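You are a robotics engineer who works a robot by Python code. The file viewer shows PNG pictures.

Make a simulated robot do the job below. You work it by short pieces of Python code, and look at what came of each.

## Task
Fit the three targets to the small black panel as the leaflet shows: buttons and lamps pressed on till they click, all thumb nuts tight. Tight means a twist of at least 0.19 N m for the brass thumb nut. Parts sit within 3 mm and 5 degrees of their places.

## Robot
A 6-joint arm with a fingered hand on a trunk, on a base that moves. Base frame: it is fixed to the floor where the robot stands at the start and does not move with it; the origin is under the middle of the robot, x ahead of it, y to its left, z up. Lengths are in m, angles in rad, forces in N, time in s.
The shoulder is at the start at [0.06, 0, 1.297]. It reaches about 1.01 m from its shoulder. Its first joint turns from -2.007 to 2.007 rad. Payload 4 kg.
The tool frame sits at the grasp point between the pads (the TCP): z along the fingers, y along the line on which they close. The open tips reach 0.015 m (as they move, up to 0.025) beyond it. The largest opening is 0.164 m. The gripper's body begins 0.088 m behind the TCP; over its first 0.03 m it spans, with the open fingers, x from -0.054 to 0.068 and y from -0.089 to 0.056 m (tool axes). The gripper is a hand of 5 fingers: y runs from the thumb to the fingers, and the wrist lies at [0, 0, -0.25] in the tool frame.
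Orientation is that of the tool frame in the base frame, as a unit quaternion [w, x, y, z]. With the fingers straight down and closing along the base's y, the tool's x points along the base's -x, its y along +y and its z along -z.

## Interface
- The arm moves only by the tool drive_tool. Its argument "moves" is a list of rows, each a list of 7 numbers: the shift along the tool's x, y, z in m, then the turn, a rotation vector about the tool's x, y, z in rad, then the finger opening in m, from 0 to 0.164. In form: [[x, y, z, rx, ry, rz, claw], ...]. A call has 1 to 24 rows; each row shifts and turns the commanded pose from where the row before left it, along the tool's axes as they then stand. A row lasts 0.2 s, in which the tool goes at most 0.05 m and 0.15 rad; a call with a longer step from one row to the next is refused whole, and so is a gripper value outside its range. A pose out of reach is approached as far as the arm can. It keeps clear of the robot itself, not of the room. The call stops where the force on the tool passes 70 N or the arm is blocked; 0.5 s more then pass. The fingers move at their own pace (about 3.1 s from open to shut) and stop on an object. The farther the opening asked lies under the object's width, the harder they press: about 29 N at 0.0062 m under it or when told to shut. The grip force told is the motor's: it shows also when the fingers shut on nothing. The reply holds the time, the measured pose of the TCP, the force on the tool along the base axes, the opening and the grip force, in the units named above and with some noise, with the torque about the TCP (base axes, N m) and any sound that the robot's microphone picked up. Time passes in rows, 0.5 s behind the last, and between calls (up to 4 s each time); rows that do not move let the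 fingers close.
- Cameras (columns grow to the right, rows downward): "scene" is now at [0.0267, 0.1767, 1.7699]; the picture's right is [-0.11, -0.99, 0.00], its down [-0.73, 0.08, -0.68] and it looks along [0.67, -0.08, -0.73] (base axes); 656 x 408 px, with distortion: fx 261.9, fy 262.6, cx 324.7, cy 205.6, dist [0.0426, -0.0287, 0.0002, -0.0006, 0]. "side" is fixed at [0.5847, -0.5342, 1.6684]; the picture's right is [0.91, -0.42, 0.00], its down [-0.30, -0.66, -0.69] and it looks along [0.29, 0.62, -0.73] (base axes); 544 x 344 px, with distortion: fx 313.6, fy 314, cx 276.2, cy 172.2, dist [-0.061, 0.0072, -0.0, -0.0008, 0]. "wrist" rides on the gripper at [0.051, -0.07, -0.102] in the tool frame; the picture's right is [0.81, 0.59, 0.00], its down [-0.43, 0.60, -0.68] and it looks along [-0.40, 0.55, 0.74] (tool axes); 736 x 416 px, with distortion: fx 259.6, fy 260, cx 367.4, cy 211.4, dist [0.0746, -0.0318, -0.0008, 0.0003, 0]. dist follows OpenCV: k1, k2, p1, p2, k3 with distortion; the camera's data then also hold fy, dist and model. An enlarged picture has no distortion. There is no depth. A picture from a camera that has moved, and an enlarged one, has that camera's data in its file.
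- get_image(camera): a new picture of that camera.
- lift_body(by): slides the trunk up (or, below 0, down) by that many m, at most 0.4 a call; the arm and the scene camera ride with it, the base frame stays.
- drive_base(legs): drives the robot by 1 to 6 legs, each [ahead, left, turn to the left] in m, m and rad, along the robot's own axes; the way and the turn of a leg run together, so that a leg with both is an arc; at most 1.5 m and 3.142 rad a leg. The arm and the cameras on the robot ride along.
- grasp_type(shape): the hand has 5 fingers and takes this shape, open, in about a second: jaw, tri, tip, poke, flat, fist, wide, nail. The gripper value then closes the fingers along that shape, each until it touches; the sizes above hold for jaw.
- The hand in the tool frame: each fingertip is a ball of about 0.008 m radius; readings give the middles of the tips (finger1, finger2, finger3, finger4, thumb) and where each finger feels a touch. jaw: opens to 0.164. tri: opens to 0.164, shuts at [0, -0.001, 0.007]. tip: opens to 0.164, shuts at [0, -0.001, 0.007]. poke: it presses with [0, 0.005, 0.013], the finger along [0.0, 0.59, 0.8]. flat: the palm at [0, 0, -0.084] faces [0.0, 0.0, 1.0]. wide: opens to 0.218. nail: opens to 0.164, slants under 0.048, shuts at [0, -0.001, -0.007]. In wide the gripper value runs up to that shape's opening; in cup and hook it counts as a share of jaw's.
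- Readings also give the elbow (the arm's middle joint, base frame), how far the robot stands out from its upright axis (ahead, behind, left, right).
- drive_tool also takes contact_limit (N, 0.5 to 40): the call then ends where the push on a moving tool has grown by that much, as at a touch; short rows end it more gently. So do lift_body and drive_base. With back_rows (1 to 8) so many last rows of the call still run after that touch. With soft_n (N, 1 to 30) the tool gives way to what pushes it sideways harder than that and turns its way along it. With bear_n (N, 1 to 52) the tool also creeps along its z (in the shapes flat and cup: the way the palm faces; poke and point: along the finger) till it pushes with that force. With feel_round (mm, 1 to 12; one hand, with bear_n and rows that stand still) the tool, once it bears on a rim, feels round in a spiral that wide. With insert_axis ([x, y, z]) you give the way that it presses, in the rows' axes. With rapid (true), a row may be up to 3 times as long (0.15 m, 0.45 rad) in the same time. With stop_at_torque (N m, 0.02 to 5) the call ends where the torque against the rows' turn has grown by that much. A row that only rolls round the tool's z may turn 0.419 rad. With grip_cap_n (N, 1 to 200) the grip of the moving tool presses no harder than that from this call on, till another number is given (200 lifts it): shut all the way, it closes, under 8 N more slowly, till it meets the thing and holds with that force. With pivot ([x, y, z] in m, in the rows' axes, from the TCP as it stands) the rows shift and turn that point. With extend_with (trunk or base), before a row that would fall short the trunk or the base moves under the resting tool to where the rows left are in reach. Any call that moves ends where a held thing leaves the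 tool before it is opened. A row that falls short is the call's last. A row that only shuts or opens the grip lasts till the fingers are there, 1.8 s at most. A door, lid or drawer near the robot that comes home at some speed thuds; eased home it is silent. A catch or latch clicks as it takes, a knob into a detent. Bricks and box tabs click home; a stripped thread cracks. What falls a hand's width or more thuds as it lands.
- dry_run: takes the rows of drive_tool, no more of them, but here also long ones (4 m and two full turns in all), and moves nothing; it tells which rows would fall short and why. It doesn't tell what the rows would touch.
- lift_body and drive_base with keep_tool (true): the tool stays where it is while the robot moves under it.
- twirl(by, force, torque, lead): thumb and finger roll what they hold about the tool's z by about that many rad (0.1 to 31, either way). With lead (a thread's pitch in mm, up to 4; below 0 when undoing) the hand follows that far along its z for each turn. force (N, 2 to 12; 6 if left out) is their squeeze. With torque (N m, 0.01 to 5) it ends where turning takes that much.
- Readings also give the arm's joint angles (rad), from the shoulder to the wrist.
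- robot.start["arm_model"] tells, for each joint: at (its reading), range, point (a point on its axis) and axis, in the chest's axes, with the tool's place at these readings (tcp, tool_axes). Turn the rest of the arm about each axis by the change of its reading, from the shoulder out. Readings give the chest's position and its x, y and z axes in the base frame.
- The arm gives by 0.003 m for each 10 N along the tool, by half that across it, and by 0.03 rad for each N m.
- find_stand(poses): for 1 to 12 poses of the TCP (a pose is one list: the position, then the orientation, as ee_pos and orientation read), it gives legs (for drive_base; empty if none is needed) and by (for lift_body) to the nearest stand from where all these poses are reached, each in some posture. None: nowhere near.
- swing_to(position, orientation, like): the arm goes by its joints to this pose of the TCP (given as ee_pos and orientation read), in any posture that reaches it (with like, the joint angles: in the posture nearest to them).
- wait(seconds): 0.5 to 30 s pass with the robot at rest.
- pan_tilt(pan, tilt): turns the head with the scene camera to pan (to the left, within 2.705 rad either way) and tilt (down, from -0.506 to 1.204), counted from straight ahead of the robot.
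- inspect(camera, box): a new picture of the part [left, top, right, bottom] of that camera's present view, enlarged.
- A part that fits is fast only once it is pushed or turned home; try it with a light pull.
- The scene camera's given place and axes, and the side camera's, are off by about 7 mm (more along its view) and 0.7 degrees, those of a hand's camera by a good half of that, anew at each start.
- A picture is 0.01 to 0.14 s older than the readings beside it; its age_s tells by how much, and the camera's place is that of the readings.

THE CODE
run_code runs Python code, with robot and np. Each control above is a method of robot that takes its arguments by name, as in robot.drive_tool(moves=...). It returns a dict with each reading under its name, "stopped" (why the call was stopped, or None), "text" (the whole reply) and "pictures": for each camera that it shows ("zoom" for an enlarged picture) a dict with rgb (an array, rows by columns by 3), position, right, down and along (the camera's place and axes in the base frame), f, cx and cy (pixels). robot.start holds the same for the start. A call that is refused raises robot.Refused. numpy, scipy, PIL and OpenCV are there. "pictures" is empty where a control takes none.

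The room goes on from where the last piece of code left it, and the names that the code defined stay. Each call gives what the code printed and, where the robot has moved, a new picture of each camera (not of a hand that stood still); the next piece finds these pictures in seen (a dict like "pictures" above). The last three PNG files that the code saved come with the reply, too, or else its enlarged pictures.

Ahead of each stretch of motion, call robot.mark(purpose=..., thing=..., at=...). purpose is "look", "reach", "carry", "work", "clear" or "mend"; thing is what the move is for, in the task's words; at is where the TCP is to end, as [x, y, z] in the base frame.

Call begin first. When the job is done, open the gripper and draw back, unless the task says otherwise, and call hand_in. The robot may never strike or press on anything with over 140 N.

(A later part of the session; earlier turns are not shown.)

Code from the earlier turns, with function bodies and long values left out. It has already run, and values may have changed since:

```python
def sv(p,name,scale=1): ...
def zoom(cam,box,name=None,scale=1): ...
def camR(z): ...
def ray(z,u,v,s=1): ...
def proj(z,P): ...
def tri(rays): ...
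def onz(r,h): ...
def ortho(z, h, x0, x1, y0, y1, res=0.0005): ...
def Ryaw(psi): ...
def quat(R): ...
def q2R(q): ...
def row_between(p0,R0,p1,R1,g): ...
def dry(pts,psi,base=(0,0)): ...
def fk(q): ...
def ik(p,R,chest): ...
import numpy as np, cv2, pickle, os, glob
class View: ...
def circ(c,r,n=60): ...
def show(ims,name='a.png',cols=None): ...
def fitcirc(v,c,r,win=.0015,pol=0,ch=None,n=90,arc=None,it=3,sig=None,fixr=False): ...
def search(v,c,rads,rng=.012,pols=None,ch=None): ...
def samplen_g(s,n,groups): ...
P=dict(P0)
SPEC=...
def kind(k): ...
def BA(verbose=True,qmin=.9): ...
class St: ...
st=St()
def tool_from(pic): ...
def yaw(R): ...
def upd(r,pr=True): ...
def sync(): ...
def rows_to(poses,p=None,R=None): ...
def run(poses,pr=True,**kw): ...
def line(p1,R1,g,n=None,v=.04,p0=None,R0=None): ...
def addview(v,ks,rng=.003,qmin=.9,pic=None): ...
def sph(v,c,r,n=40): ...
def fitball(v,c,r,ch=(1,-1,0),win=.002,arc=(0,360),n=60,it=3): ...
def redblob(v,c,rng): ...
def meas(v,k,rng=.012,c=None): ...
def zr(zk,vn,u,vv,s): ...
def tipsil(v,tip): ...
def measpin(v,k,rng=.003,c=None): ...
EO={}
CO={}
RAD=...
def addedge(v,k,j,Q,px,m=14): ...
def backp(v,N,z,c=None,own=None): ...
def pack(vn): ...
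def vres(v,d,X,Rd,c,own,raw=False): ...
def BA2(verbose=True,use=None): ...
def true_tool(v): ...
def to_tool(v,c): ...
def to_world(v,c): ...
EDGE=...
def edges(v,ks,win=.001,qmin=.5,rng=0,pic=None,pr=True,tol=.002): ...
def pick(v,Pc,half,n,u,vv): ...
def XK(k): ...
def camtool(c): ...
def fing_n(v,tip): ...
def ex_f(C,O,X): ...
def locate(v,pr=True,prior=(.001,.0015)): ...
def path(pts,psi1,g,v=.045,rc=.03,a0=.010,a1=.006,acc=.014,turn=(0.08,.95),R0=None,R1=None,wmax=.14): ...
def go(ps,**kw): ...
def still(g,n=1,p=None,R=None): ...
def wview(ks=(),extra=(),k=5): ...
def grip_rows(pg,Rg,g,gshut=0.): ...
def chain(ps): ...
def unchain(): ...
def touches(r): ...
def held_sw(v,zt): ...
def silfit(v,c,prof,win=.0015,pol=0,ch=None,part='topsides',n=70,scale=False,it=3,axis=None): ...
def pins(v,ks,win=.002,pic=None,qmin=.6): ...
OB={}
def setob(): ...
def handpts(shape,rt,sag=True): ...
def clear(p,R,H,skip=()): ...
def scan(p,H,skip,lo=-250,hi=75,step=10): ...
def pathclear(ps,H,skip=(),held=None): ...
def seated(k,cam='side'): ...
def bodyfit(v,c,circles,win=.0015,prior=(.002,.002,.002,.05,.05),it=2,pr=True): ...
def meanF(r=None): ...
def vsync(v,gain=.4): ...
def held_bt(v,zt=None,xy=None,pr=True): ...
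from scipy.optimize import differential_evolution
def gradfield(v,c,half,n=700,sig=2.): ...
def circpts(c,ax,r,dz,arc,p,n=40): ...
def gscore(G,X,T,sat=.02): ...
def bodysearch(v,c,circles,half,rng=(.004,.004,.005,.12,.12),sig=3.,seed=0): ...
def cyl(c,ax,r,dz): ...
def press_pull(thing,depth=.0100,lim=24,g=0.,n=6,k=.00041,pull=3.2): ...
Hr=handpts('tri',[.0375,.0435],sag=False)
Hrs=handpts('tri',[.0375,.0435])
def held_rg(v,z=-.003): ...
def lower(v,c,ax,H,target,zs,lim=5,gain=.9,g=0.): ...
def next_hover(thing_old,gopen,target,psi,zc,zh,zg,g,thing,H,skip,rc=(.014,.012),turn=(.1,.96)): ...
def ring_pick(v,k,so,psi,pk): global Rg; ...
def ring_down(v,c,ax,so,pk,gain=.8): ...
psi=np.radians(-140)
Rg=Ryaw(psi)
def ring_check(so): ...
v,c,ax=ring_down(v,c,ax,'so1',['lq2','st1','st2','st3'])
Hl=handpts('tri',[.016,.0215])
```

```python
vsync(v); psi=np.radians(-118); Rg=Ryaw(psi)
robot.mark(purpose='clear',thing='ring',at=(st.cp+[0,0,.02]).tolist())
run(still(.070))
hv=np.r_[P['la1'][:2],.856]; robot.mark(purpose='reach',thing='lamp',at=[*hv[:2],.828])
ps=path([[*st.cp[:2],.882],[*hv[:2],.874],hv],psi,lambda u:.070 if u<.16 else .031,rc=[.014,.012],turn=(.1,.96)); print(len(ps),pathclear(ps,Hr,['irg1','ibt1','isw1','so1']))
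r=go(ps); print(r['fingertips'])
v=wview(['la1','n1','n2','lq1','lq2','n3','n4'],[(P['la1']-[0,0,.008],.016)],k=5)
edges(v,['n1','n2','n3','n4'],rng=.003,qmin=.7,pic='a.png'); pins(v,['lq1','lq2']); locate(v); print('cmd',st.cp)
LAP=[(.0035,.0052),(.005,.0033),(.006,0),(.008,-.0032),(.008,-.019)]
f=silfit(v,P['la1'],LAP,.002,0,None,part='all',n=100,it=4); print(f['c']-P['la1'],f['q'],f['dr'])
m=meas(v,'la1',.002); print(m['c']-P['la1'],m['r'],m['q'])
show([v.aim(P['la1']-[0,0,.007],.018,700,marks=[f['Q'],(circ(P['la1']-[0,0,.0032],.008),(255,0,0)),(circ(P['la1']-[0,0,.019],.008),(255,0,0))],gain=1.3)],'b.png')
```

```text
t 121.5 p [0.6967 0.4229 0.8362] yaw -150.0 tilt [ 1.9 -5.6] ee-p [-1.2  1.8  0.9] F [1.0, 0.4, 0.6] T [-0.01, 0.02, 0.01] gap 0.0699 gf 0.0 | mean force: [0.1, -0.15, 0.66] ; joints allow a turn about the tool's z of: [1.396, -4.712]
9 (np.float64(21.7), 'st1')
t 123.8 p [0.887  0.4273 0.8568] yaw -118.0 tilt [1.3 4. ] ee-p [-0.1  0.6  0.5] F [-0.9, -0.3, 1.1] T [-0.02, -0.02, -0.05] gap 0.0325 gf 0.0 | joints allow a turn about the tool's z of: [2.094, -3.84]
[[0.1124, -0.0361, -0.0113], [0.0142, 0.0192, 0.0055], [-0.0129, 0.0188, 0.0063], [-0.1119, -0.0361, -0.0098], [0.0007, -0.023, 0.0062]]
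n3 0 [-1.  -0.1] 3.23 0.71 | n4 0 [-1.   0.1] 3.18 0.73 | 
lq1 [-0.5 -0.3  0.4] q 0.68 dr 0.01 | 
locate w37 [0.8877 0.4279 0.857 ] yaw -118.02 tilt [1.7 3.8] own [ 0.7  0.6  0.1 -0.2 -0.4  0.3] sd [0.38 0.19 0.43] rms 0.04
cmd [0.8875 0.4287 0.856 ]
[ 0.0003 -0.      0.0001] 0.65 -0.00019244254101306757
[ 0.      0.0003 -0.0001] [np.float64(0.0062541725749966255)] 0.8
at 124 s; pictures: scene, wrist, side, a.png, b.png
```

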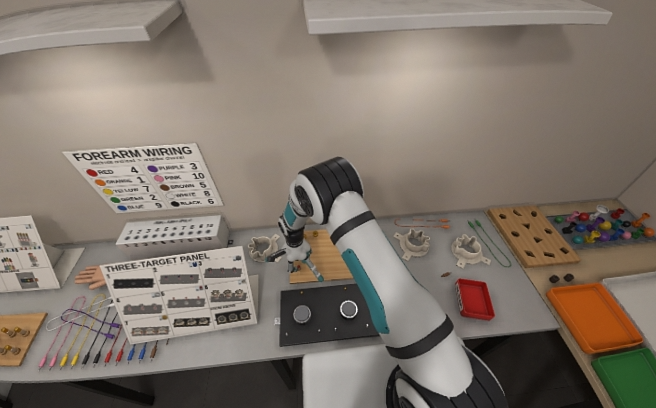

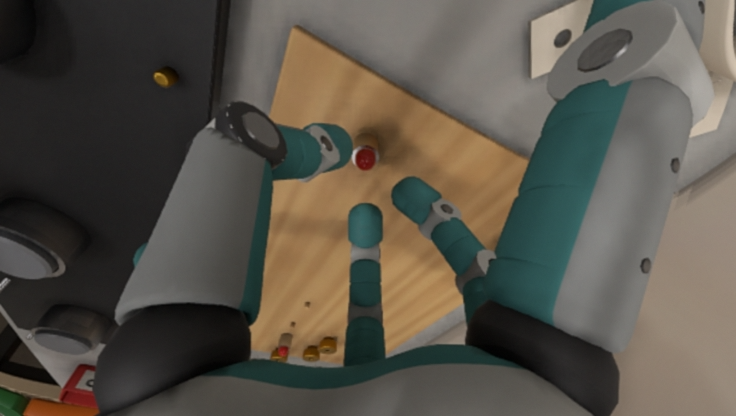

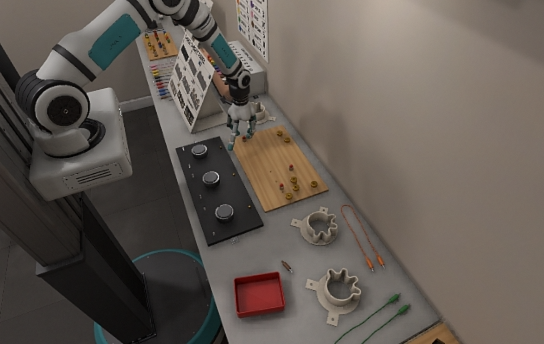

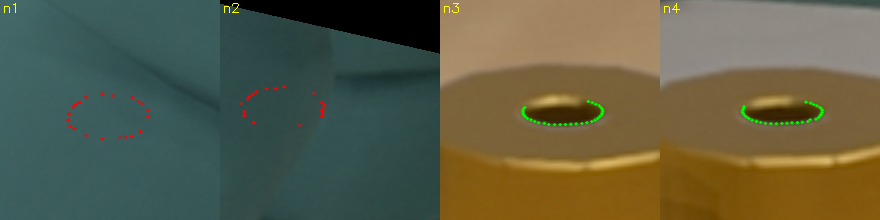

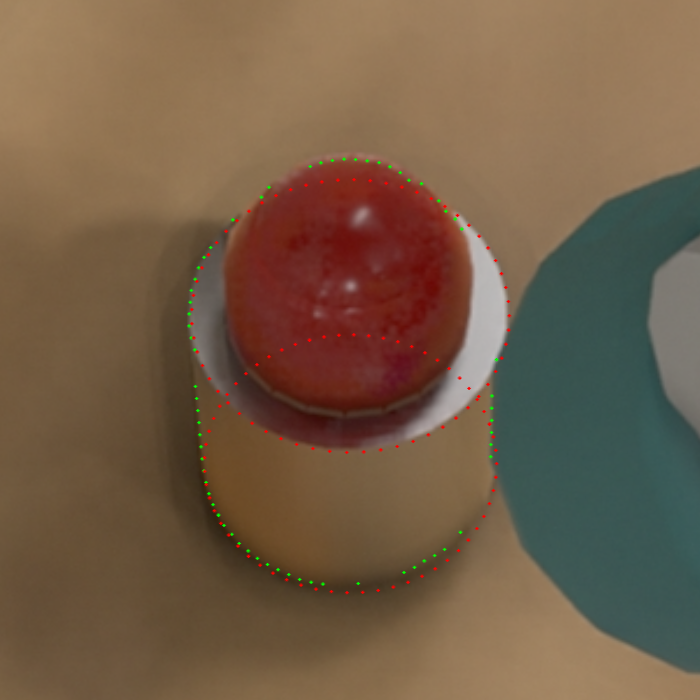

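```python
LAC=[(.0079,0,[(-135,30),(80,130)],0,None),(.0079,-.0155,[(-80,20)],0,None)]
def held_la(v,h0=(0,0,.003),rng=(.003,.003,.003,.15,.15)):
    """c is the middle of the metal body's top"""
    m=meas(v,'la1',.004,c=to_world(v,np.array(h0)-[0,0,.0032])); print('dome',(to_tool(v,m['c'])*1e3).round(1),'r %.2f'%(m['r'][0]*1e3),m['q'])
    c,ax,Qs=bodysearch(v,m['c']-[0,0,.0032],[(.0079,0,[(-135,135)]),(.0079,-.0155,[(-80,20)])],.02,rng=rng,sig=3)
    return c,ax,Qs,m
print('on board'); c,ax,Qs=bodysearch(v,P['la1']-[0,0,.0032],[(.0079,0,[(-135,135)]),(.0079,-.0155,[(-80,20)])],.02,rng=(.002,.002,.002,.1,.1))
def lamp_pick(v,k,lp,psi,pk,zg=.8275):
    global Rg
    vsync(v); pg=np.r_[P[k][:2],zg]
    robot.mark(purpose='reach',thing='lamp',at=pg.tolist())
    r=go(grip_rows(pg,Rg,st.g),grip_cap_n=12); print(r['fingertips'])
    vg=wview([],[(st.p-[0,0,.006],.013)],k=6)
    OB.pop(k); Rg=Ryaw(psi); hv=np.r_[P[lp][:2],.8455]
    robot.mark(purpose='carry',thing='lamp',at=[*hv[:2],.831])
    ps=path([[*pg[:2],.860],[*hv[:2],.858],hv],psi,0.,rc=[.012,.008],turn=(.25,.93),a0=.004,a1=.004,acc=.007); print(len(ps),pathclear(ps,Hl,[],held=[[0,0,.012,.008]]))
    r=go(ps)
    v=wview(['lq'+lp[2]]+pk,[(st.cp-[0,0,.006],.013)],k=6)
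    return vg,v
vg,v=lamp_pick(v,'la1','lp1',np.radians(-118),['lq2','lq3','st3','st4','st2'])
pins(v,['lq1','lq2','lq3','st2','st3','st4'],pic='a.png'); locate(v); print('cmd',st.cp)
cg,axg,Qg,mg=held_la(vg); c,ax,Qs,m=held_la(v); print('bottom',c-ax*.0155,'target',P['lq1'])
u=View('side','tmp').coverP(c-[0,0,.012],.02)
mk=[cyl(c,ax,.0079,-.0155),(circ(P['lq1'],.0027),(255,0,0))]
show([vg.aim(cg-[0,0,.008],[.02,.024],500,marks=Qg,gain=1.5),v.aim(c-[0,0,.012],[.02,.024],500,marks=Qs+mk[1:],gain=1.5),u.aim(c-[0,0,.012],[.02,.024],500,marks=mk,gain=1.8)],'b.png')
```

```text
on board
search [0.8874 0.4292 0.826 ] tool [ 0.8 -0.9 31. ] tilt [-0.9  1.2] score 0.902
t 126.4 p [0.8863 0.43   0.8276] yaw -117.9 tilt [0.5 4.6] ee-p [-0.1 -0.3 -1.9] F [0.4, -0.1, -0.4] T [-0.01, 0.01, -0.05] gap 0.0146 gf 12.1 | mean force: [0.2, 0.0, 0.24] ; touch: [-, [0.0039, 0.0066, 0.0063], [-0.004, 0.006, 0.0049], -, [-0.0008, -0.0092, 0.0046]] ; joints allow a turn about the tool's z of: [2.094, -3.84]
[[0.1026, -0.0337, -0.0028], [0.0085, 0.01, 0.0057], [-0.0081, 0.01, 0.0062], [-0.099, -0.0324, 0.0006], [-0.0007, -0.0138, 0.005]]
9 (np.float64(3.2), 'lp1')
t 128.7 p [0.7819 0.4227 0.8438] yaw -117.9 tilt [-1.2  4.5] ee-p [-1.1 -0.4  0.2] F [-0.1, -0.6, 0.6] T [0.01, 0.0, -0.01] gap 0.0145 gf 11.9 | touch: [-, [0.0039, 0.0055, 0.0063], [-0.0043, 0.006, 0.0045], -, [-0.0003, -0.0095, 0.0045]] ; joints allow a turn about the tool's z of: [1.92, -4.014]
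lq2 [ 0.4  0.3 -0.5] q 0.96 dr -0.01 | lq3 [ 0.5  0.7 -2.1] q 0.84 dr -0.03 | st2 [ 0.1  0.1 -0.2] q 0.77 dr -0.09 | st4 [ 0.4  0.1 -0.5] q 0.93 dr -0.09 | 
locate w39 [0.7817 0.4223 0.8439] yaw -118.00 tilt [0.6 1. ] own [-0.3  0.1 -0.3 -3.6 -1.8 -1.3] sd [0.31 0.21 0.3 ] rms 0.39
cmd [0.7827 0.4218 0.8455]
dome [-1.   0.7 -1.1] r 6.32 0.5666666666666667
search [0.8854 0.4307 0.8283] tool [ 0.2 -1.1 -0.7] tilt [-0.1  3.2] score 0.887
dome [-0.9  0.5 -0.9] r 6.30 0.6166666666666667
search [0.7808 0.4232 0.8445] tool [ 0.3 -1.2 -0.6] tilt [0.1 3.6] score 0.877
bottom [0.7808 0.4222 0.829 ] target [0.7827 0.4218 0.8219]
at 129 s; pictures: scene, wrist, side, a.png, b.png
```

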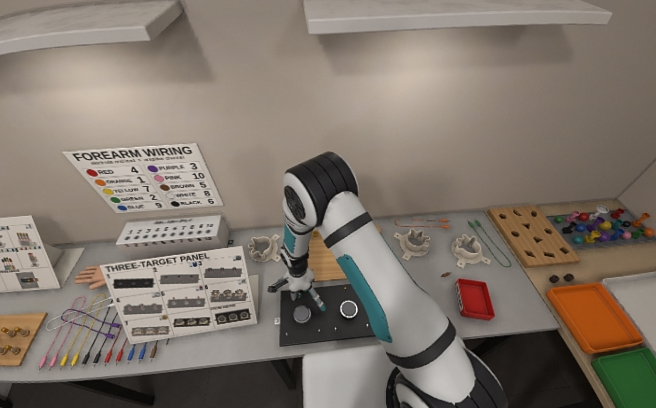

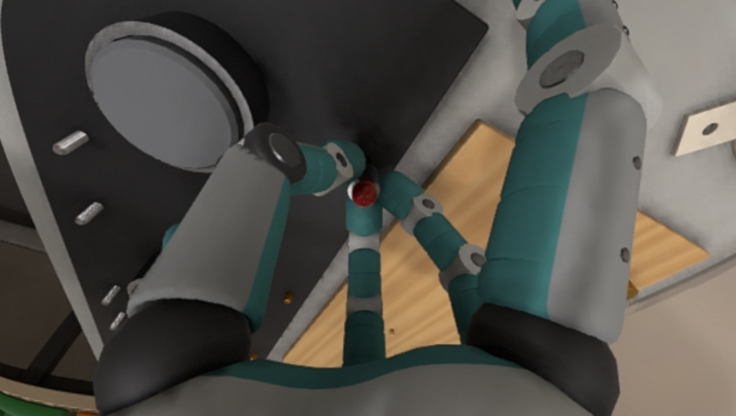

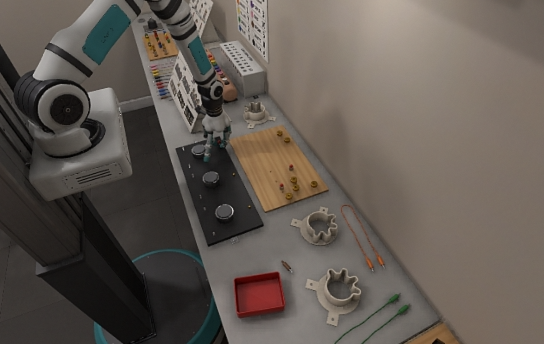

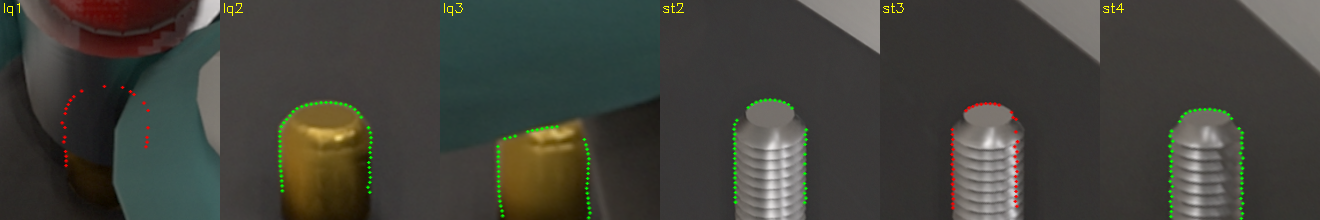

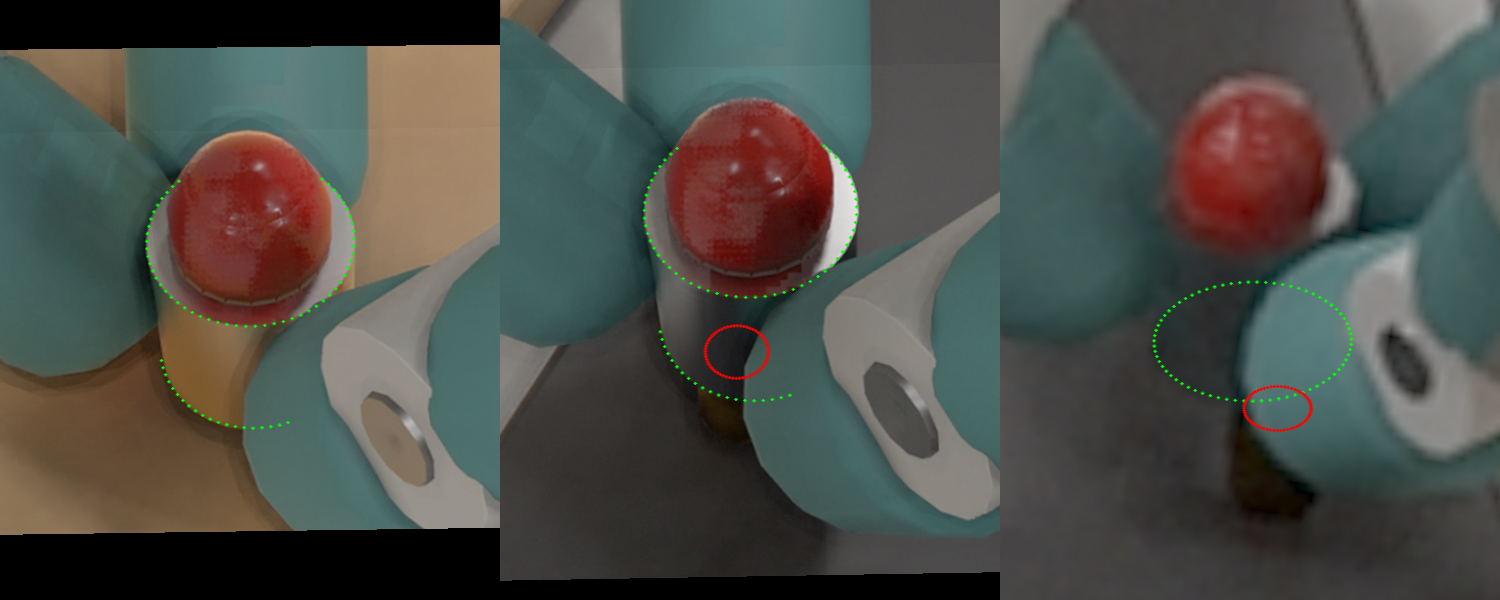

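```python
CO.pop((v.name,'lq3')); v.coverP(P['so1']+[0,0,.017],.03,3)
SPEC['ib']=dict(r=[.0233]); RAD['ib',0]=.0233; RAD['ib',1]=.0251; EDGE['ib',0]=(0,None,[(-100,100),(135,225)]); 
for i in '123': P['ib'+i]=np.r_[P['so'+i][:2],.8443]
locate(v); edges(v,['ib1'],win=.001,qmin=.4,pic='a.png'); 
def dome_tri(v,c):
    us=[View('side','tmp').coverP(c,.015),View('scene','tmp').coverP(c,.015)]; rays=[];ims=[]
    for w in [v]+us:
        m=meas(w,'la1',.003,c=c)
        ok=m is not None and m['q']>.5 and abs(m['r'][0]-.006)<.0005
        if m is not None: print(w.cam,(m['c']-c)*1e3,'r %.2f q %.2f'%(m['r'][0]*1e3,m['q']),ok); ims.append(w.aim(c-[0,0,.006],.018,400,marks=[m['Q']],gain=1.4))
        if ok: rays.append(w.ray(m['n']))
    Pd,e=tri(rays); print('dome',Pd,np.array(e)*1e3,'tool',to_tool(v,Pd)*1e3); return Pd,ims
Pd,ims=dome_tri(v,to_world(v,[0,-.0005,-.002])); show(ims,'b.png')
```

```text
locate w39 [0.7817 0.4223 0.844 ] yaw -118.00 tilt [-0.6  3. ] own [-0.1 -0.1  0.  -1.5 -0.5 -1.3] sd [0.33 0.23 0.29] rms 0.05
ib1 0 [-0.6 -0.6] 23.10 0.62 | 
wrist [ 0.0622 -0.2892  0.2164] r 6.22 q 0.60 True
side [-0.3357  0.7676  0.8114] r 6.13 q 1.00 True
scene [-3.5257  0.4601 -1.6555] r 5.10 q 0.67 False
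dome [0.781  0.4229 0.8471] [0.0772 0.0772] tool [ 0.2039 -0.9895 -3.1458]
at 129 s; pictures: a.png, b.png
```

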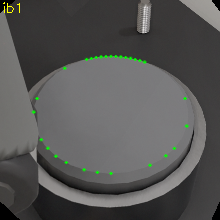

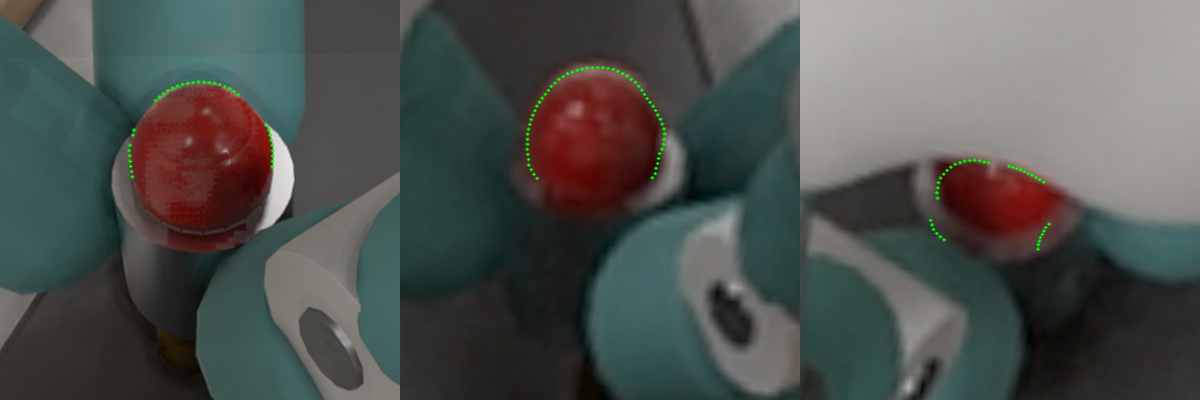

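```python
EO.pop((v.name,'ib1',0),None); locate(v)
for i in '123': P['lq'+i][0]-=0.0
hb=np.array([.0002,-.0010,.0001])
cb=np.array([.7809,.4225,.8285]); tgt=np.array([.7822,.4218,.8219])
r=lower(v,cb,np.array([0,0,1.]),0,tgt,[.002,.005,.0075,.010,.012,.014,.016,.0175],lim=4,gain=.9)
v=wview(['lq2','st2','st3','st4'],[(st.p-[0,0,.003],.013)],k=6)
pins(v,['lq2','st2','st3','st4']); locate(v); print('cmd',st.cp)
Pd,ims=dome_tri(v,to_world(v,[.0002,-.001,-.0031])); show(ims,'b.png'); print('foot z',Pd[2]-.0187)
```

```text
locate w39 [0.7817 0.4223 0.844 ] yaw -118.00 tilt [-0.6  3. ] own [-0.1 -0.1  0.  -1.5 -0.5 -1.3] sd [0.33 0.23 0.29] rms 0.05
shift [ 1.3 -0.7  0. ]
t 131.0 p [0.7838 0.4217 0.8297] yaw -118.0 tilt [-1.7  3.6] ee-p [-1.7 -0.1  0.3] F [-0.8, -1.2, 0.4] T [-0.02, -0.03, -0.01] gap 0.014 gf 11.8 | touch: [-, [0.0034, 0.0065, 0.007], [-0.0047, 0.0059, 0.0058], -, [0.0005, -0.0094, 0.0049]] ; joints allow a turn about the tool's z of: [1.92, -4.014] ; heard: snap ; stopped in row 8: the force on the tool changed by as much as was asked; the commanded pose now lies on the row's line, as far along as the tool got
lq2 [ 0.6 -0.1  0.4] q 0.98 dr -0.00 | st2 [ 0.1 -0.5  0.5] q 0.72 dr -0.10 | st4 [ 0.5 -0.4  0.6] q 0.91 dr -0.10 | 
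locate w40 [0.7834 0.4217 0.8291] yaw -118.02 tilt [-0.5  3.4] own [-0.4 -0.  -0.7 -0.3 -1.1 -0.9] sd [0.32 0.22 0.27] rms 0.05
cmd [0.7829 0.4217 0.8265]
wrist [ 0.0247 -0.4958  0.3547] r 6.15 q 0.58 True
side [-0.0137 -0.2712 -0.3153] r 6.00 q 1.00 True
scene [-4.8099 -3.1374 -2.4816] r 4.51 q 0.62 False
dome [0.7826 0.4216 0.8322] [0.1078 0.1078] tool [-0.3998 -0.6758 -3.1827]
foot z 0.8135428830027148
at 131 s; pictures: scene, wrist, side, b.png
```

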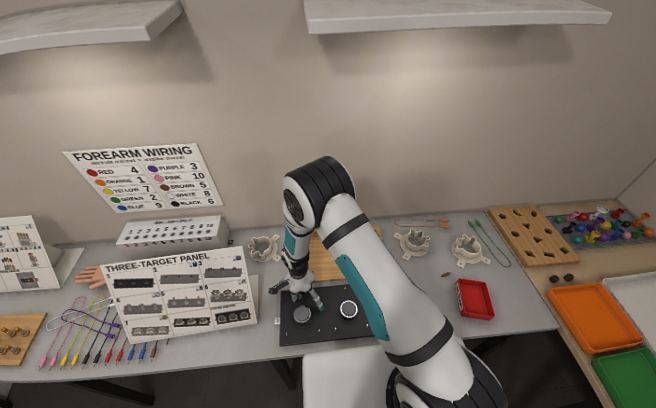

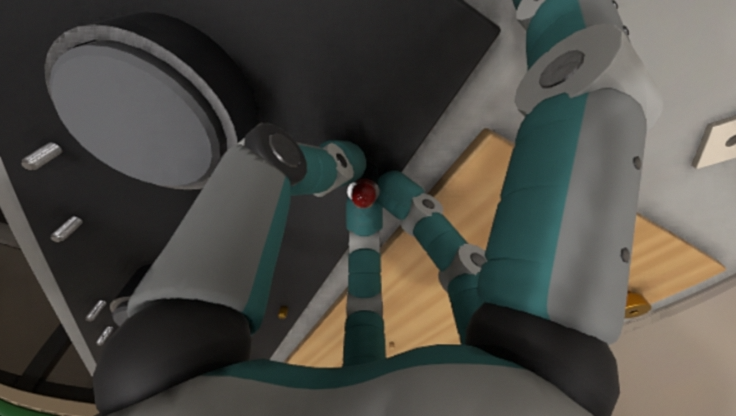

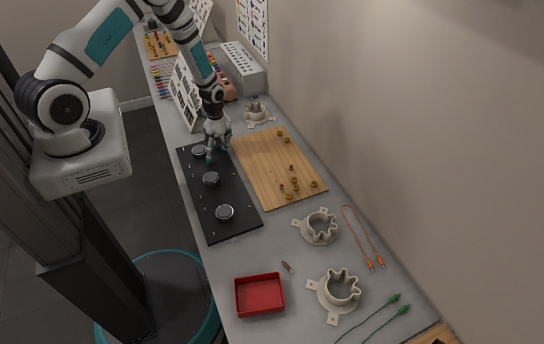

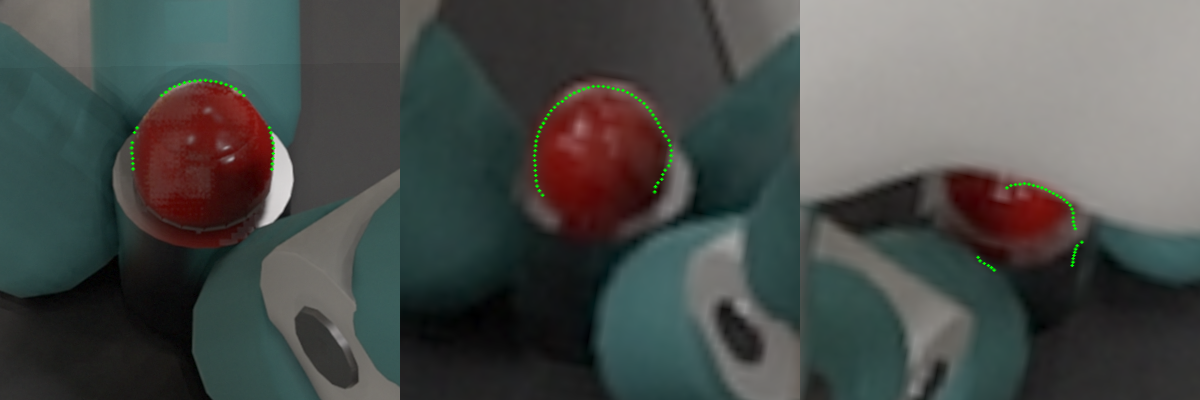

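```python
vsync(v); robot.mark(purpose='work',thing='lamp',at=st.cp.tolist())
r=go(still(0.,3,p=st.cp+[0,0,.0011]))
v=wview(['lq2','st2','st4'],[(st.p-[0,0,.003],.013)],k=6)
pins(v,['lq2','st2','st4']); locate(v); print('cmd',st.cp)
Pd,ims=dome_tri(v,to_world(v,[-.0004,-.0007,-.0031])); show(ims[:2],'b.png')
OB['ila1']=(*P['lp1'][:2],.008,.838)
scan([*P['la3'][:2],.8275],handpts('tri',[.016,.023]),['la3'],-110,-60,3)
scan([*P['la2'][:2],.8275],handpts('tri',[.016,.023]),['la2','la3'],-135,-60,3)
```

```text
t 131.6 p [0.7835 0.4218 0.8299] yaw -118.0 tilt [-2.   3.9] ee-p [-1.6 -0.2  0.5] F [0.7, 0.0, -1.8] T [0.02, 0.01, 0.02] gap 0.0139 gf 12.1 | mean force: [-0.38, -0.27, -2.44] ; touch: [-, [0.0053, 0.0067, 0.0055], [-0.0039, 0.0063, 0.0046], -, [0.0002, -0.0083, 0.0051]] ; joints allow a turn about the tool's z of: [1.92, -4.014]
lq2 [ 0.6 -0.1  0.4] q 0.98 dr -0.01 | st2 [ 0.1 -0.4  0.4] q 0.74 dr -0.10 | st4 [ 0.4 -0.3  0.5] q 0.91 dr -0.10 | 
locate w41 [0.7831 0.4216 0.8293] yaw -118.02 tilt [-0.9  3.3] own [-0.4 -0.1 -0.7 -0.5 -1.  -0.8] sd [0.32 0.22 0.27] rms 0.05
cmd [0.7834 0.4217 0.8302]
wrist [ 0.2394  0.126  -0.0452] r 6.15 q 0.62 True
side [ 0.0927 -0.0494 -0.0364] r 5.94 q 0.97 True
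scene [-4.304  -1.5392 -2.1283] r 4.37 q 0.85 False
dome [0.7825 0.4216 0.8323] [0.0737 0.0737] tool [-0.2419 -0.5703 -2.9756]
-110:-3pg1 -107:-3pg1 -104:-3pg1 -101:-1pg1 -98:3pg1 -95:3n4 -92:2n4 -89:2n4 -86:2n4 -83:2n4 -80:2n4 -77:2n4 -74:3n4 -71:3n4 -68:4pg3 -65:3pg3 -62:2pg3
-135:-0pg2 -132:2pg2 -129:5pg2 -126:9pg2 -123:12pg3 -120:8pg3 -117:6pg3 -114:6pg3 -111:6pg3 -108:7n5 -105:5n4 -102:0n4 -99:-4n4 -96:-9n4 -93:-12n4 -90:-13n4 -87:-13n4 -84:-10n4 -81:-6n4 -78:-2n4 -75:3n4 -72:7n4 -69:9n6 -66:4n6 -63:-1n6
at 132 s; pictures: scene, wrist, side, b.png
```

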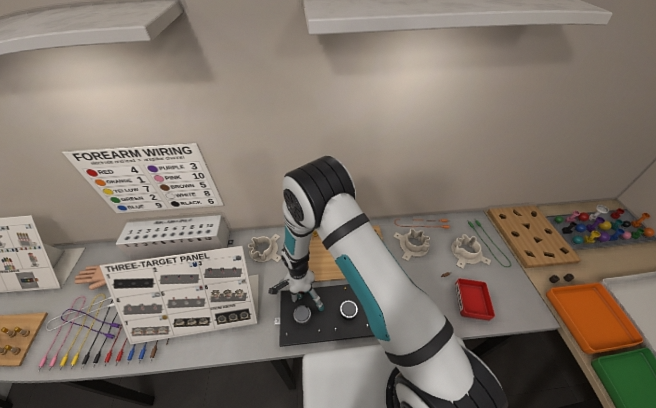

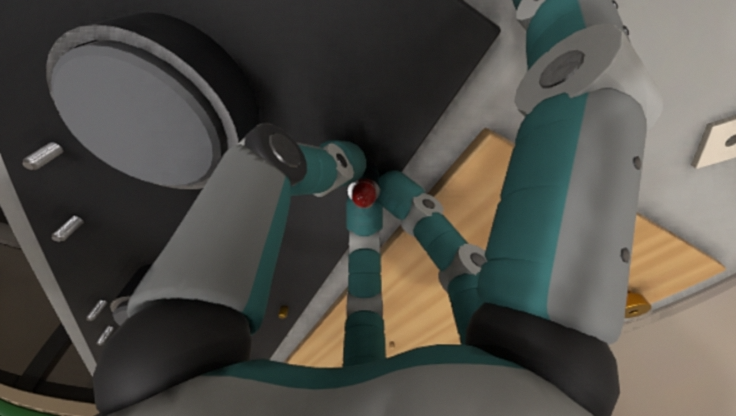

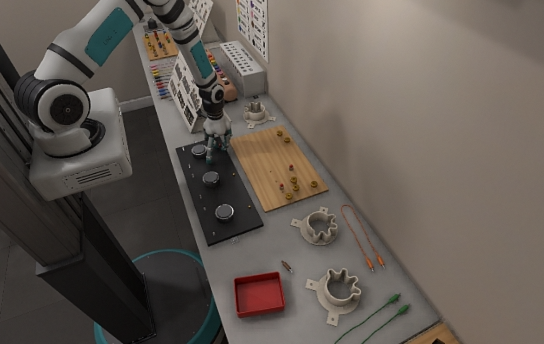

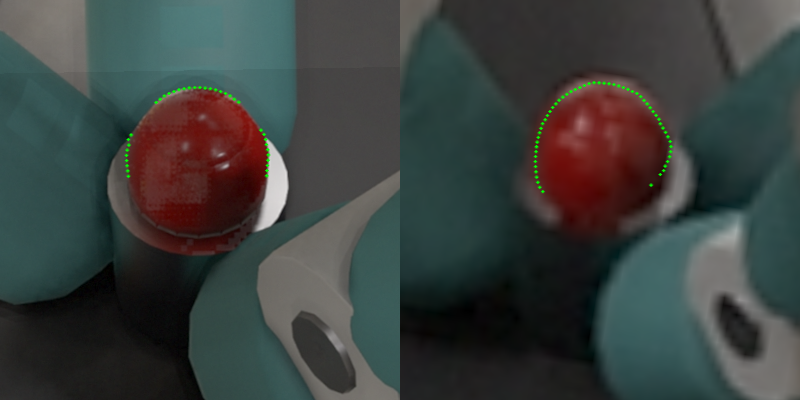

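```python
Hl=handpts('tri',[.016,.0215])
vsync(v); psi=np.radians(-70); Rg=Ryaw(psi)
next_hover('lamp',.027,P['la3'],psi,.872,.856,.828,.027,'lamp',handpts('tri',[.0215],sag=False),['ila1','lp1'])
print(st.r['fingertips'])
v=wview(['la3','n3','n4','n5','n6','g2a','g2b'],[(P['la3']-[0,0,.008],.016)],k=5)
edges(v,['n3','n4','n5','n6','g2a','g2b'],rng=.003,qmin=.7,pic='a.png'); locate(v); print('cmd',st.cp)
m=meas(v,'la3',.002); print(m['c']-P['la3'],m['r'],m['q']); print(clear(np.r_[P['la3'][:2],.828],Rg,Hl,['la3']))
u=View('side','tmp').coverP(P['lp1'],.02); u2=View('scene','tmp').coverP(P['lp1'],.02)
show([v.aim(P['la3']-[0,0,.007],.04,500,gain=1.3)]+[w.aim(P['lp1'],.022,500,gain=1.8) for w in (u,u2)],'b.png')
```

```text
t 133.1 p [0.7821 0.4222 0.83  ] yaw -118.0 tilt [-0.5  2.2] ee-p [ 0.8 -0.4  0.7] F [-0.1, -0.7, -0.1] T [0.0, 0.04, 0.02] gap 0.0268 gf 0.0 | mean force: [-0.12, 0.18, -0.55] ; joints allow a turn about the tool's z of: [1.92, -4.014]
12 (np.float64(10.9), 'la3')
t 135.9 p [0.9156 0.1265 0.859 ] yaw -70.0 tilt [ 2.2 -5.4] ee-p [-2.4 -1.1 -1.6] F [-0.1, -0.4, -0.2] T [-0.01, 0.01, -0.03] gap 0.0267 gf 0.0 | joints allow a turn about the tool's z of: [3.491, -2.443]
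[[0.1127, -0.0356, -0.0109], [0.013, 0.0172, 0.0059], [-0.0132, 0.0167, 0.0078], [-0.1123, -0.0363, -0.0098], [0.0001, -0.0204, 0.0068]]
n3 0 [ 1.6 -0.6] 3.37 0.79 | g2b 0 [ 0.7 -2.2] 3.93 0.99 | 
locate w42 [0.9155 0.1269 0.8575] yaw -70.01 tilt [ 1.8 -4.9] own [-0.1  0.4 -1.5  0.5  0.3  0.1] sd [0.31 0.27 0.24] rms 0.08
cmd [0.9149 0.1265 0.856 ]
[-0.0001  0.0002 -0.0001] [np.float64(0.006296917548330516)] 0.7666666666666667
(np.float64(0.004299799831071186), 'pg3')
at 136 s; pictures: scene, wrist, side, a.png, b.png
```

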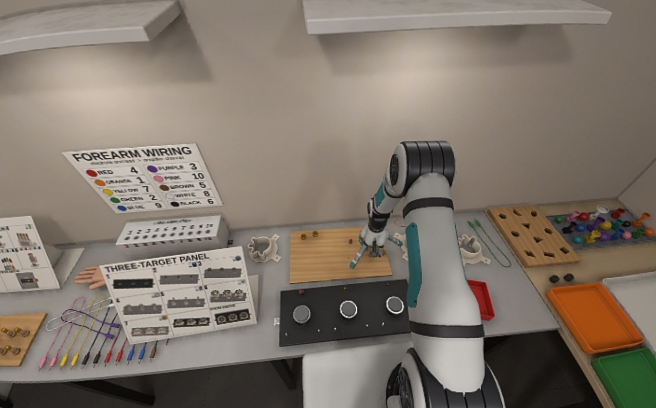

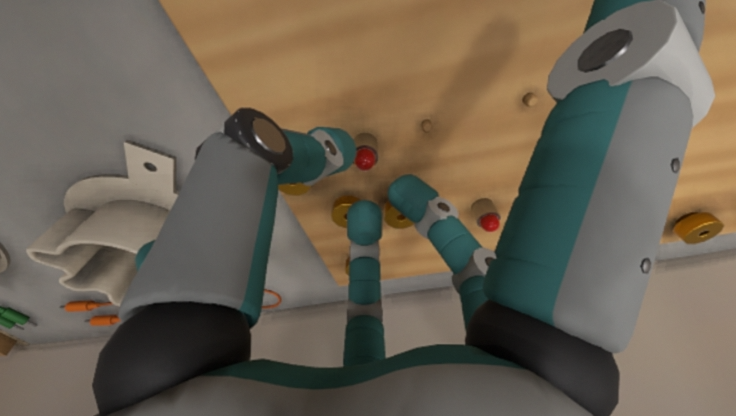

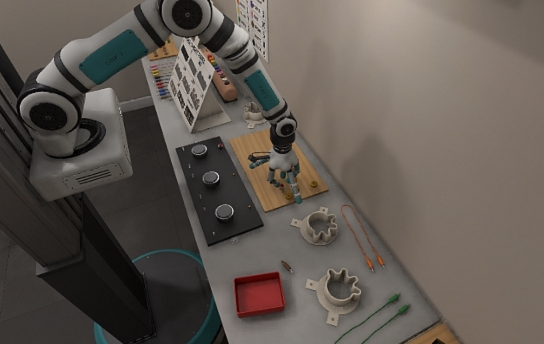

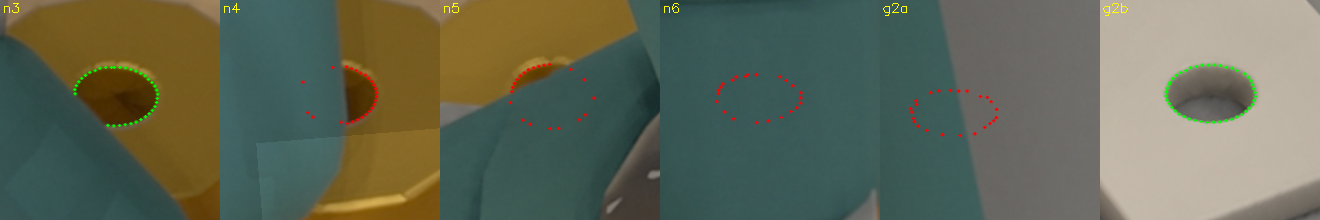

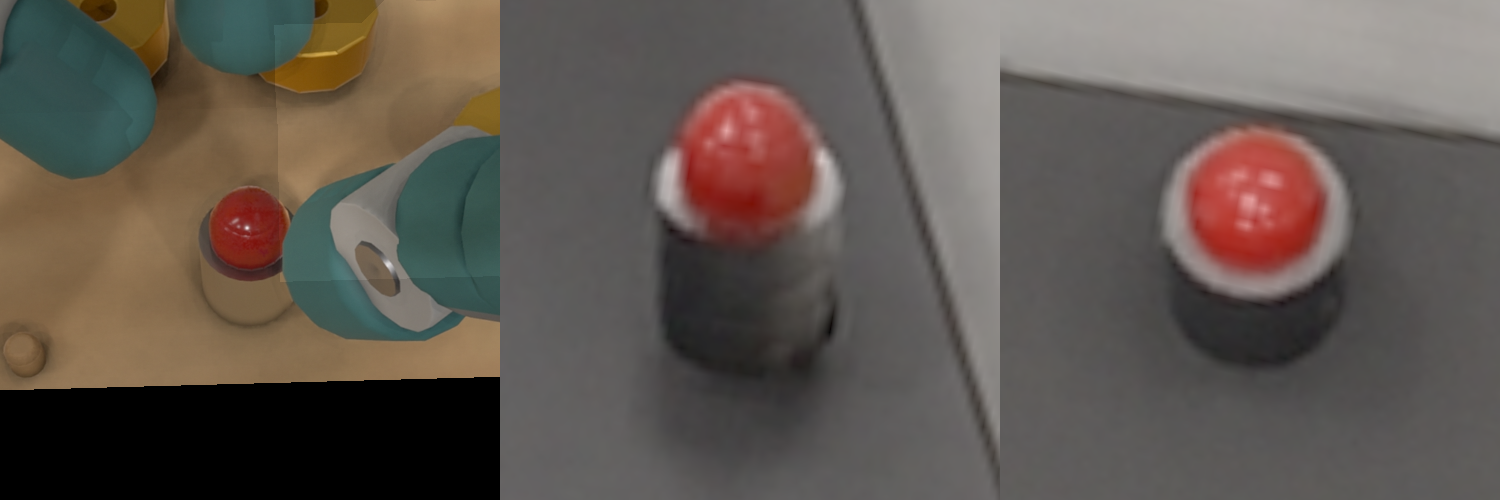

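```python
vg,v=lamp_pick(v,'la3','lp2',np.radians(-70),['lq3','n3','n4','n5','g2b','st5','st6'],zg=.8285)
pins(v,['lq3','st5','st6'],pic='a.png'); edges(v,['n3','n4','n5','g2b'],rng=.003,qmin=.7); locate(v); print('cmd',st.cp)
Pd,ims=dome_tri(v,to_world(v,[0,-.0008,-.001]))
c,ax,Qs,m=held_la(v); print('bottom',c-ax*.0155,'target',P['lq2'])
u=View('side','tmp').coverP(c-[0,0,.012],.02)
mk=[cyl(c,ax,.0079,-.0155),(np.r_[circ(P['lq2']-[0,0,.001],.0037),circ(P['lq2']-[0,0,.009],.0037)],(255,0,0))]
show([v.aim(c-[0,0,.012],[.02,.024],500,marks=Qs+mk[1:],gain=1.8),u.aim(c-[0,0,.012],[.02,.024],500,marks=mk,gain=1.8)]+ims[1:],'b.png')
```

```text
t 138.3 p [0.9138 0.1251 0.8289] yaw -70.0 tilt [0.4 1.6] ee-p [-0.3 -0.7 -1.6] F [0.6, 0.6, -0.7] T [0.01, 0.04, 0.0] gap 0.0126 gf 11.9 | mean force: [0.15, 0.08, -0.11] ; touch: [-, [0.0055, 0.0073, 0.0057], [-0.0033, 0.0058, 0.0062], -, [0.0014, -0.0083, 0.0074]] ; joints allow a turn about the tool's z of: [3.491, -2.443]
[[0.1036, -0.0323, -0.0021], [0.0097, 0.0108, 0.0058], [-0.0078, 0.01, 0.006], [-0.1012, -0.0327, -0.0008], [-0.0002, -0.013, 0.0057]]
12 (np.float64(3.2), 'lp2')
t 141.0 p [0.7798 0.2543 0.8469] yaw -70.0 tilt [0.1 1.9] ee-p [ 0.  -0.1 -1.4] F [0.3, 0.2, -0.2] T [-0.04, 0.0, 0.0] gap 0.0126 gf 11.9 | touch: [-, [0.0047, 0.0065, 0.005], [-0.0033, 0.0053, 0.0054], -, [0.0003, -0.0079, 0.0078]] ; joints allow a turn about the tool's z of: [3.142, -2.793]
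lq3 [-0.4 -0.8  0.9] q 0.92 dr 0.02 | 
n3 0 [ 0.9 -1.2] 3.32 0.77 | n4 0 [ 1.  -1.3] 3.33 0.74 | 
locate w44 [0.7805 0.2548 0.8459] yaw -70.08 tilt [1.6 2.5] own [ 0.6  0.5 -1.   0.6 -1.5 -1. ] sd [0.28 0.41 0.35] rms 0.10
cmd [0.7801 0.2565 0.8455]
wrist [-0.4539  1.9039 -0.8599] r 6.19 q 0.63 True
side [-0.8217  1.1485  0.9096] r 5.84 q 0.95 True
scene [-0.2249 -0.9855  0.0106] r 5.50 q 0.55 False
dome [0.779  0.2566 0.8467] [0.1817 0.1817] tool [ 2.2049 -0.7693 -0.7739]
dome [ 1.6 -0.1  0.7] r 6.24 0.6
search [0.7827 0.2551 0.84  ] tool [-0.5  2.2  5.9] tilt [ 6.6 -3.5] score 0.803
bottom [0.781  0.2561 0.8247] target [0.7801 0.2565 0.8219]
at 141 s; pictures: scene, wrist, side, a.png, b.png
```

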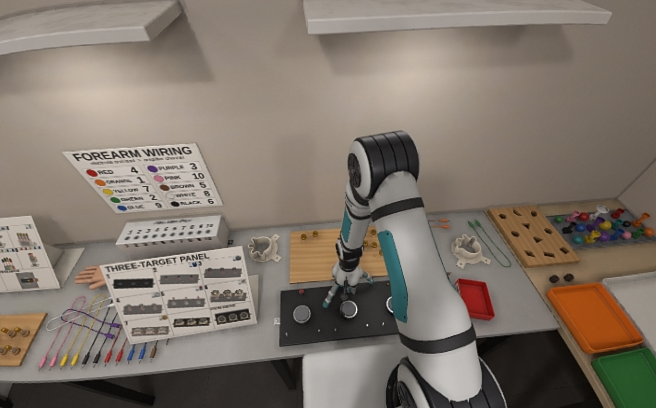

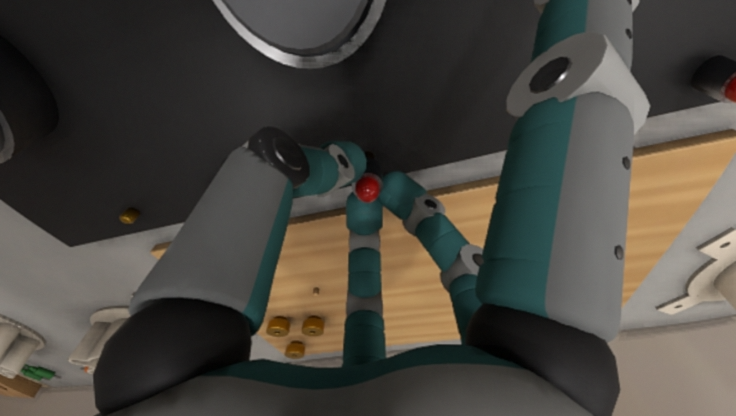

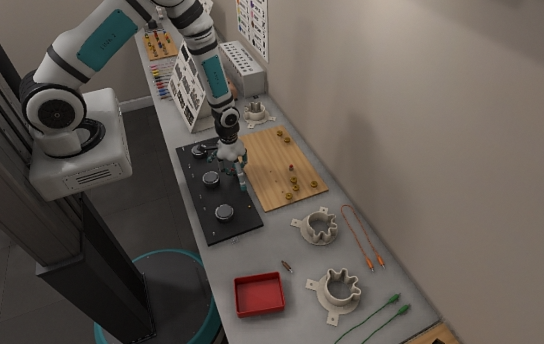

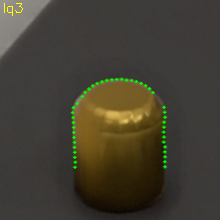

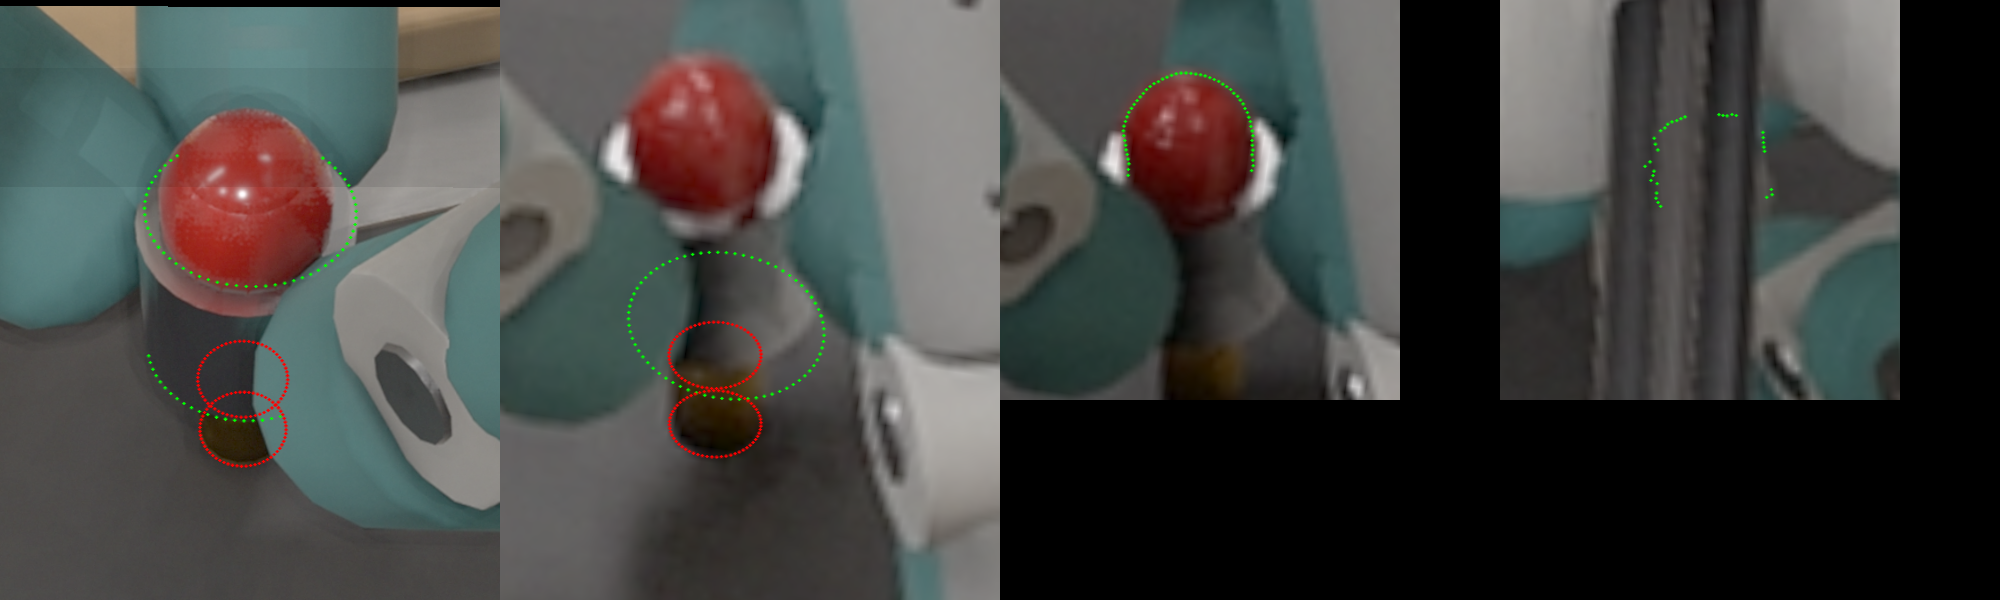

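```python
def sidelines(c,ax,r,z0,z1,p,n=10,which=(-1,1)):
    X=[];T=[]
    for s in which:
        for dz in np.linspace(z0,z1,n):
            q=c+ax*dz; a=q-p; a-=ax*(a@ax); D=np.linalg.norm(a); a/=D; e=np.cross(a,ax); X.append(q+r*(s*e*np.sqrt(1-(r/D)**2)-a*r/D)); T.append(ax)
    return np.array(X),np.array(T)
def lampfit(v,u,Pd,seed=0):
    G=[gradfield(v,Pd-[0,0,.008],.02,sig=3),gradfield(u,Pd-[0,0,.008],.02,n=300,sig=3)]
    def parts(x):
        ax=np.array([x[3],x[4],1.]); ax/=np.linalg.norm(ax); c=Pd+x[:3]-ax*.0032; out=[]
        p=G[0][3]; out.append([circpts(c,ax,.008,0,[(-125,10),(70,125)],p),circpts(c,ax,.008,-.0155,[(-80,0)],p),sidelines(c,ax,.008,-.002,-.015,p,which=(-1,))])
        p=G[1][3]; out.append([circpts(c,ax,.008,0,[(-115,115)],p),circpts(c,ax,.008,-.0155,[(-80,80)],p)])
        return c,ax,out
    def f(x):
        c,ax,out=parts(x); return -sum(w*gscore(g,np.concatenate([a for a,b in o]),np.concatenate([b for a,b in o])) for g,o,w in zip(G,out,(1,.5)))+.01*((x[:3]/.0006)**2).sum()
    s=differential_evolution(f,[(-.0012,.0012)]*3+[(-.22,.22)]*2,seed=seed,popsize=20,maxiter=60,tol=1e-4,polish=False,strategy='randtobest1bin'); c,ax,out=parts(s.x)
    print('lamp top',c,'tool',(to_tool(v,c)*1e3).round(1),'tilt',np.degrees(s.x[3:]).round(1),'foot',c-ax*.0155,'score %.3f'%-s.fun)
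    return c,ax,[[a for a,b in o] for o in out]
def lampshow(v,u,c,Qs,lq):
    pin=(np.r_[circ(P[lq]-[0,0,.001],.0037),circ(P[lq]-[0,0,.009],.0037)],(255,0,0))
    show([w.aim(c-[0,0,.010],[.018,.022],500,marks=q+[pin],gain=1.8) for w,q in zip((v,u),Qs)],'b.png')
for s_ in (0,1): c,ax,Qs=lampfit(v,u,Pd,s_)
lampshow(v,u,c,Qs,'lq2'); print(P['lq2'])
```

```text
lamp top [0.7792 0.2565 0.8434] tool [ 2.  -0.6  2.6] tilt [-3.2  0.7] foot [0.7801 0.2563 0.8279] score 1.258
lamp top [0.7792 0.2565 0.8434] tool [ 2.  -0.6  2.5] tilt [-3.1  0.7] foot [0.7801 0.2563 0.8279] score 1.257
[0.7801 0.2565 0.8219]
at 141 s; pictures: b.png
```

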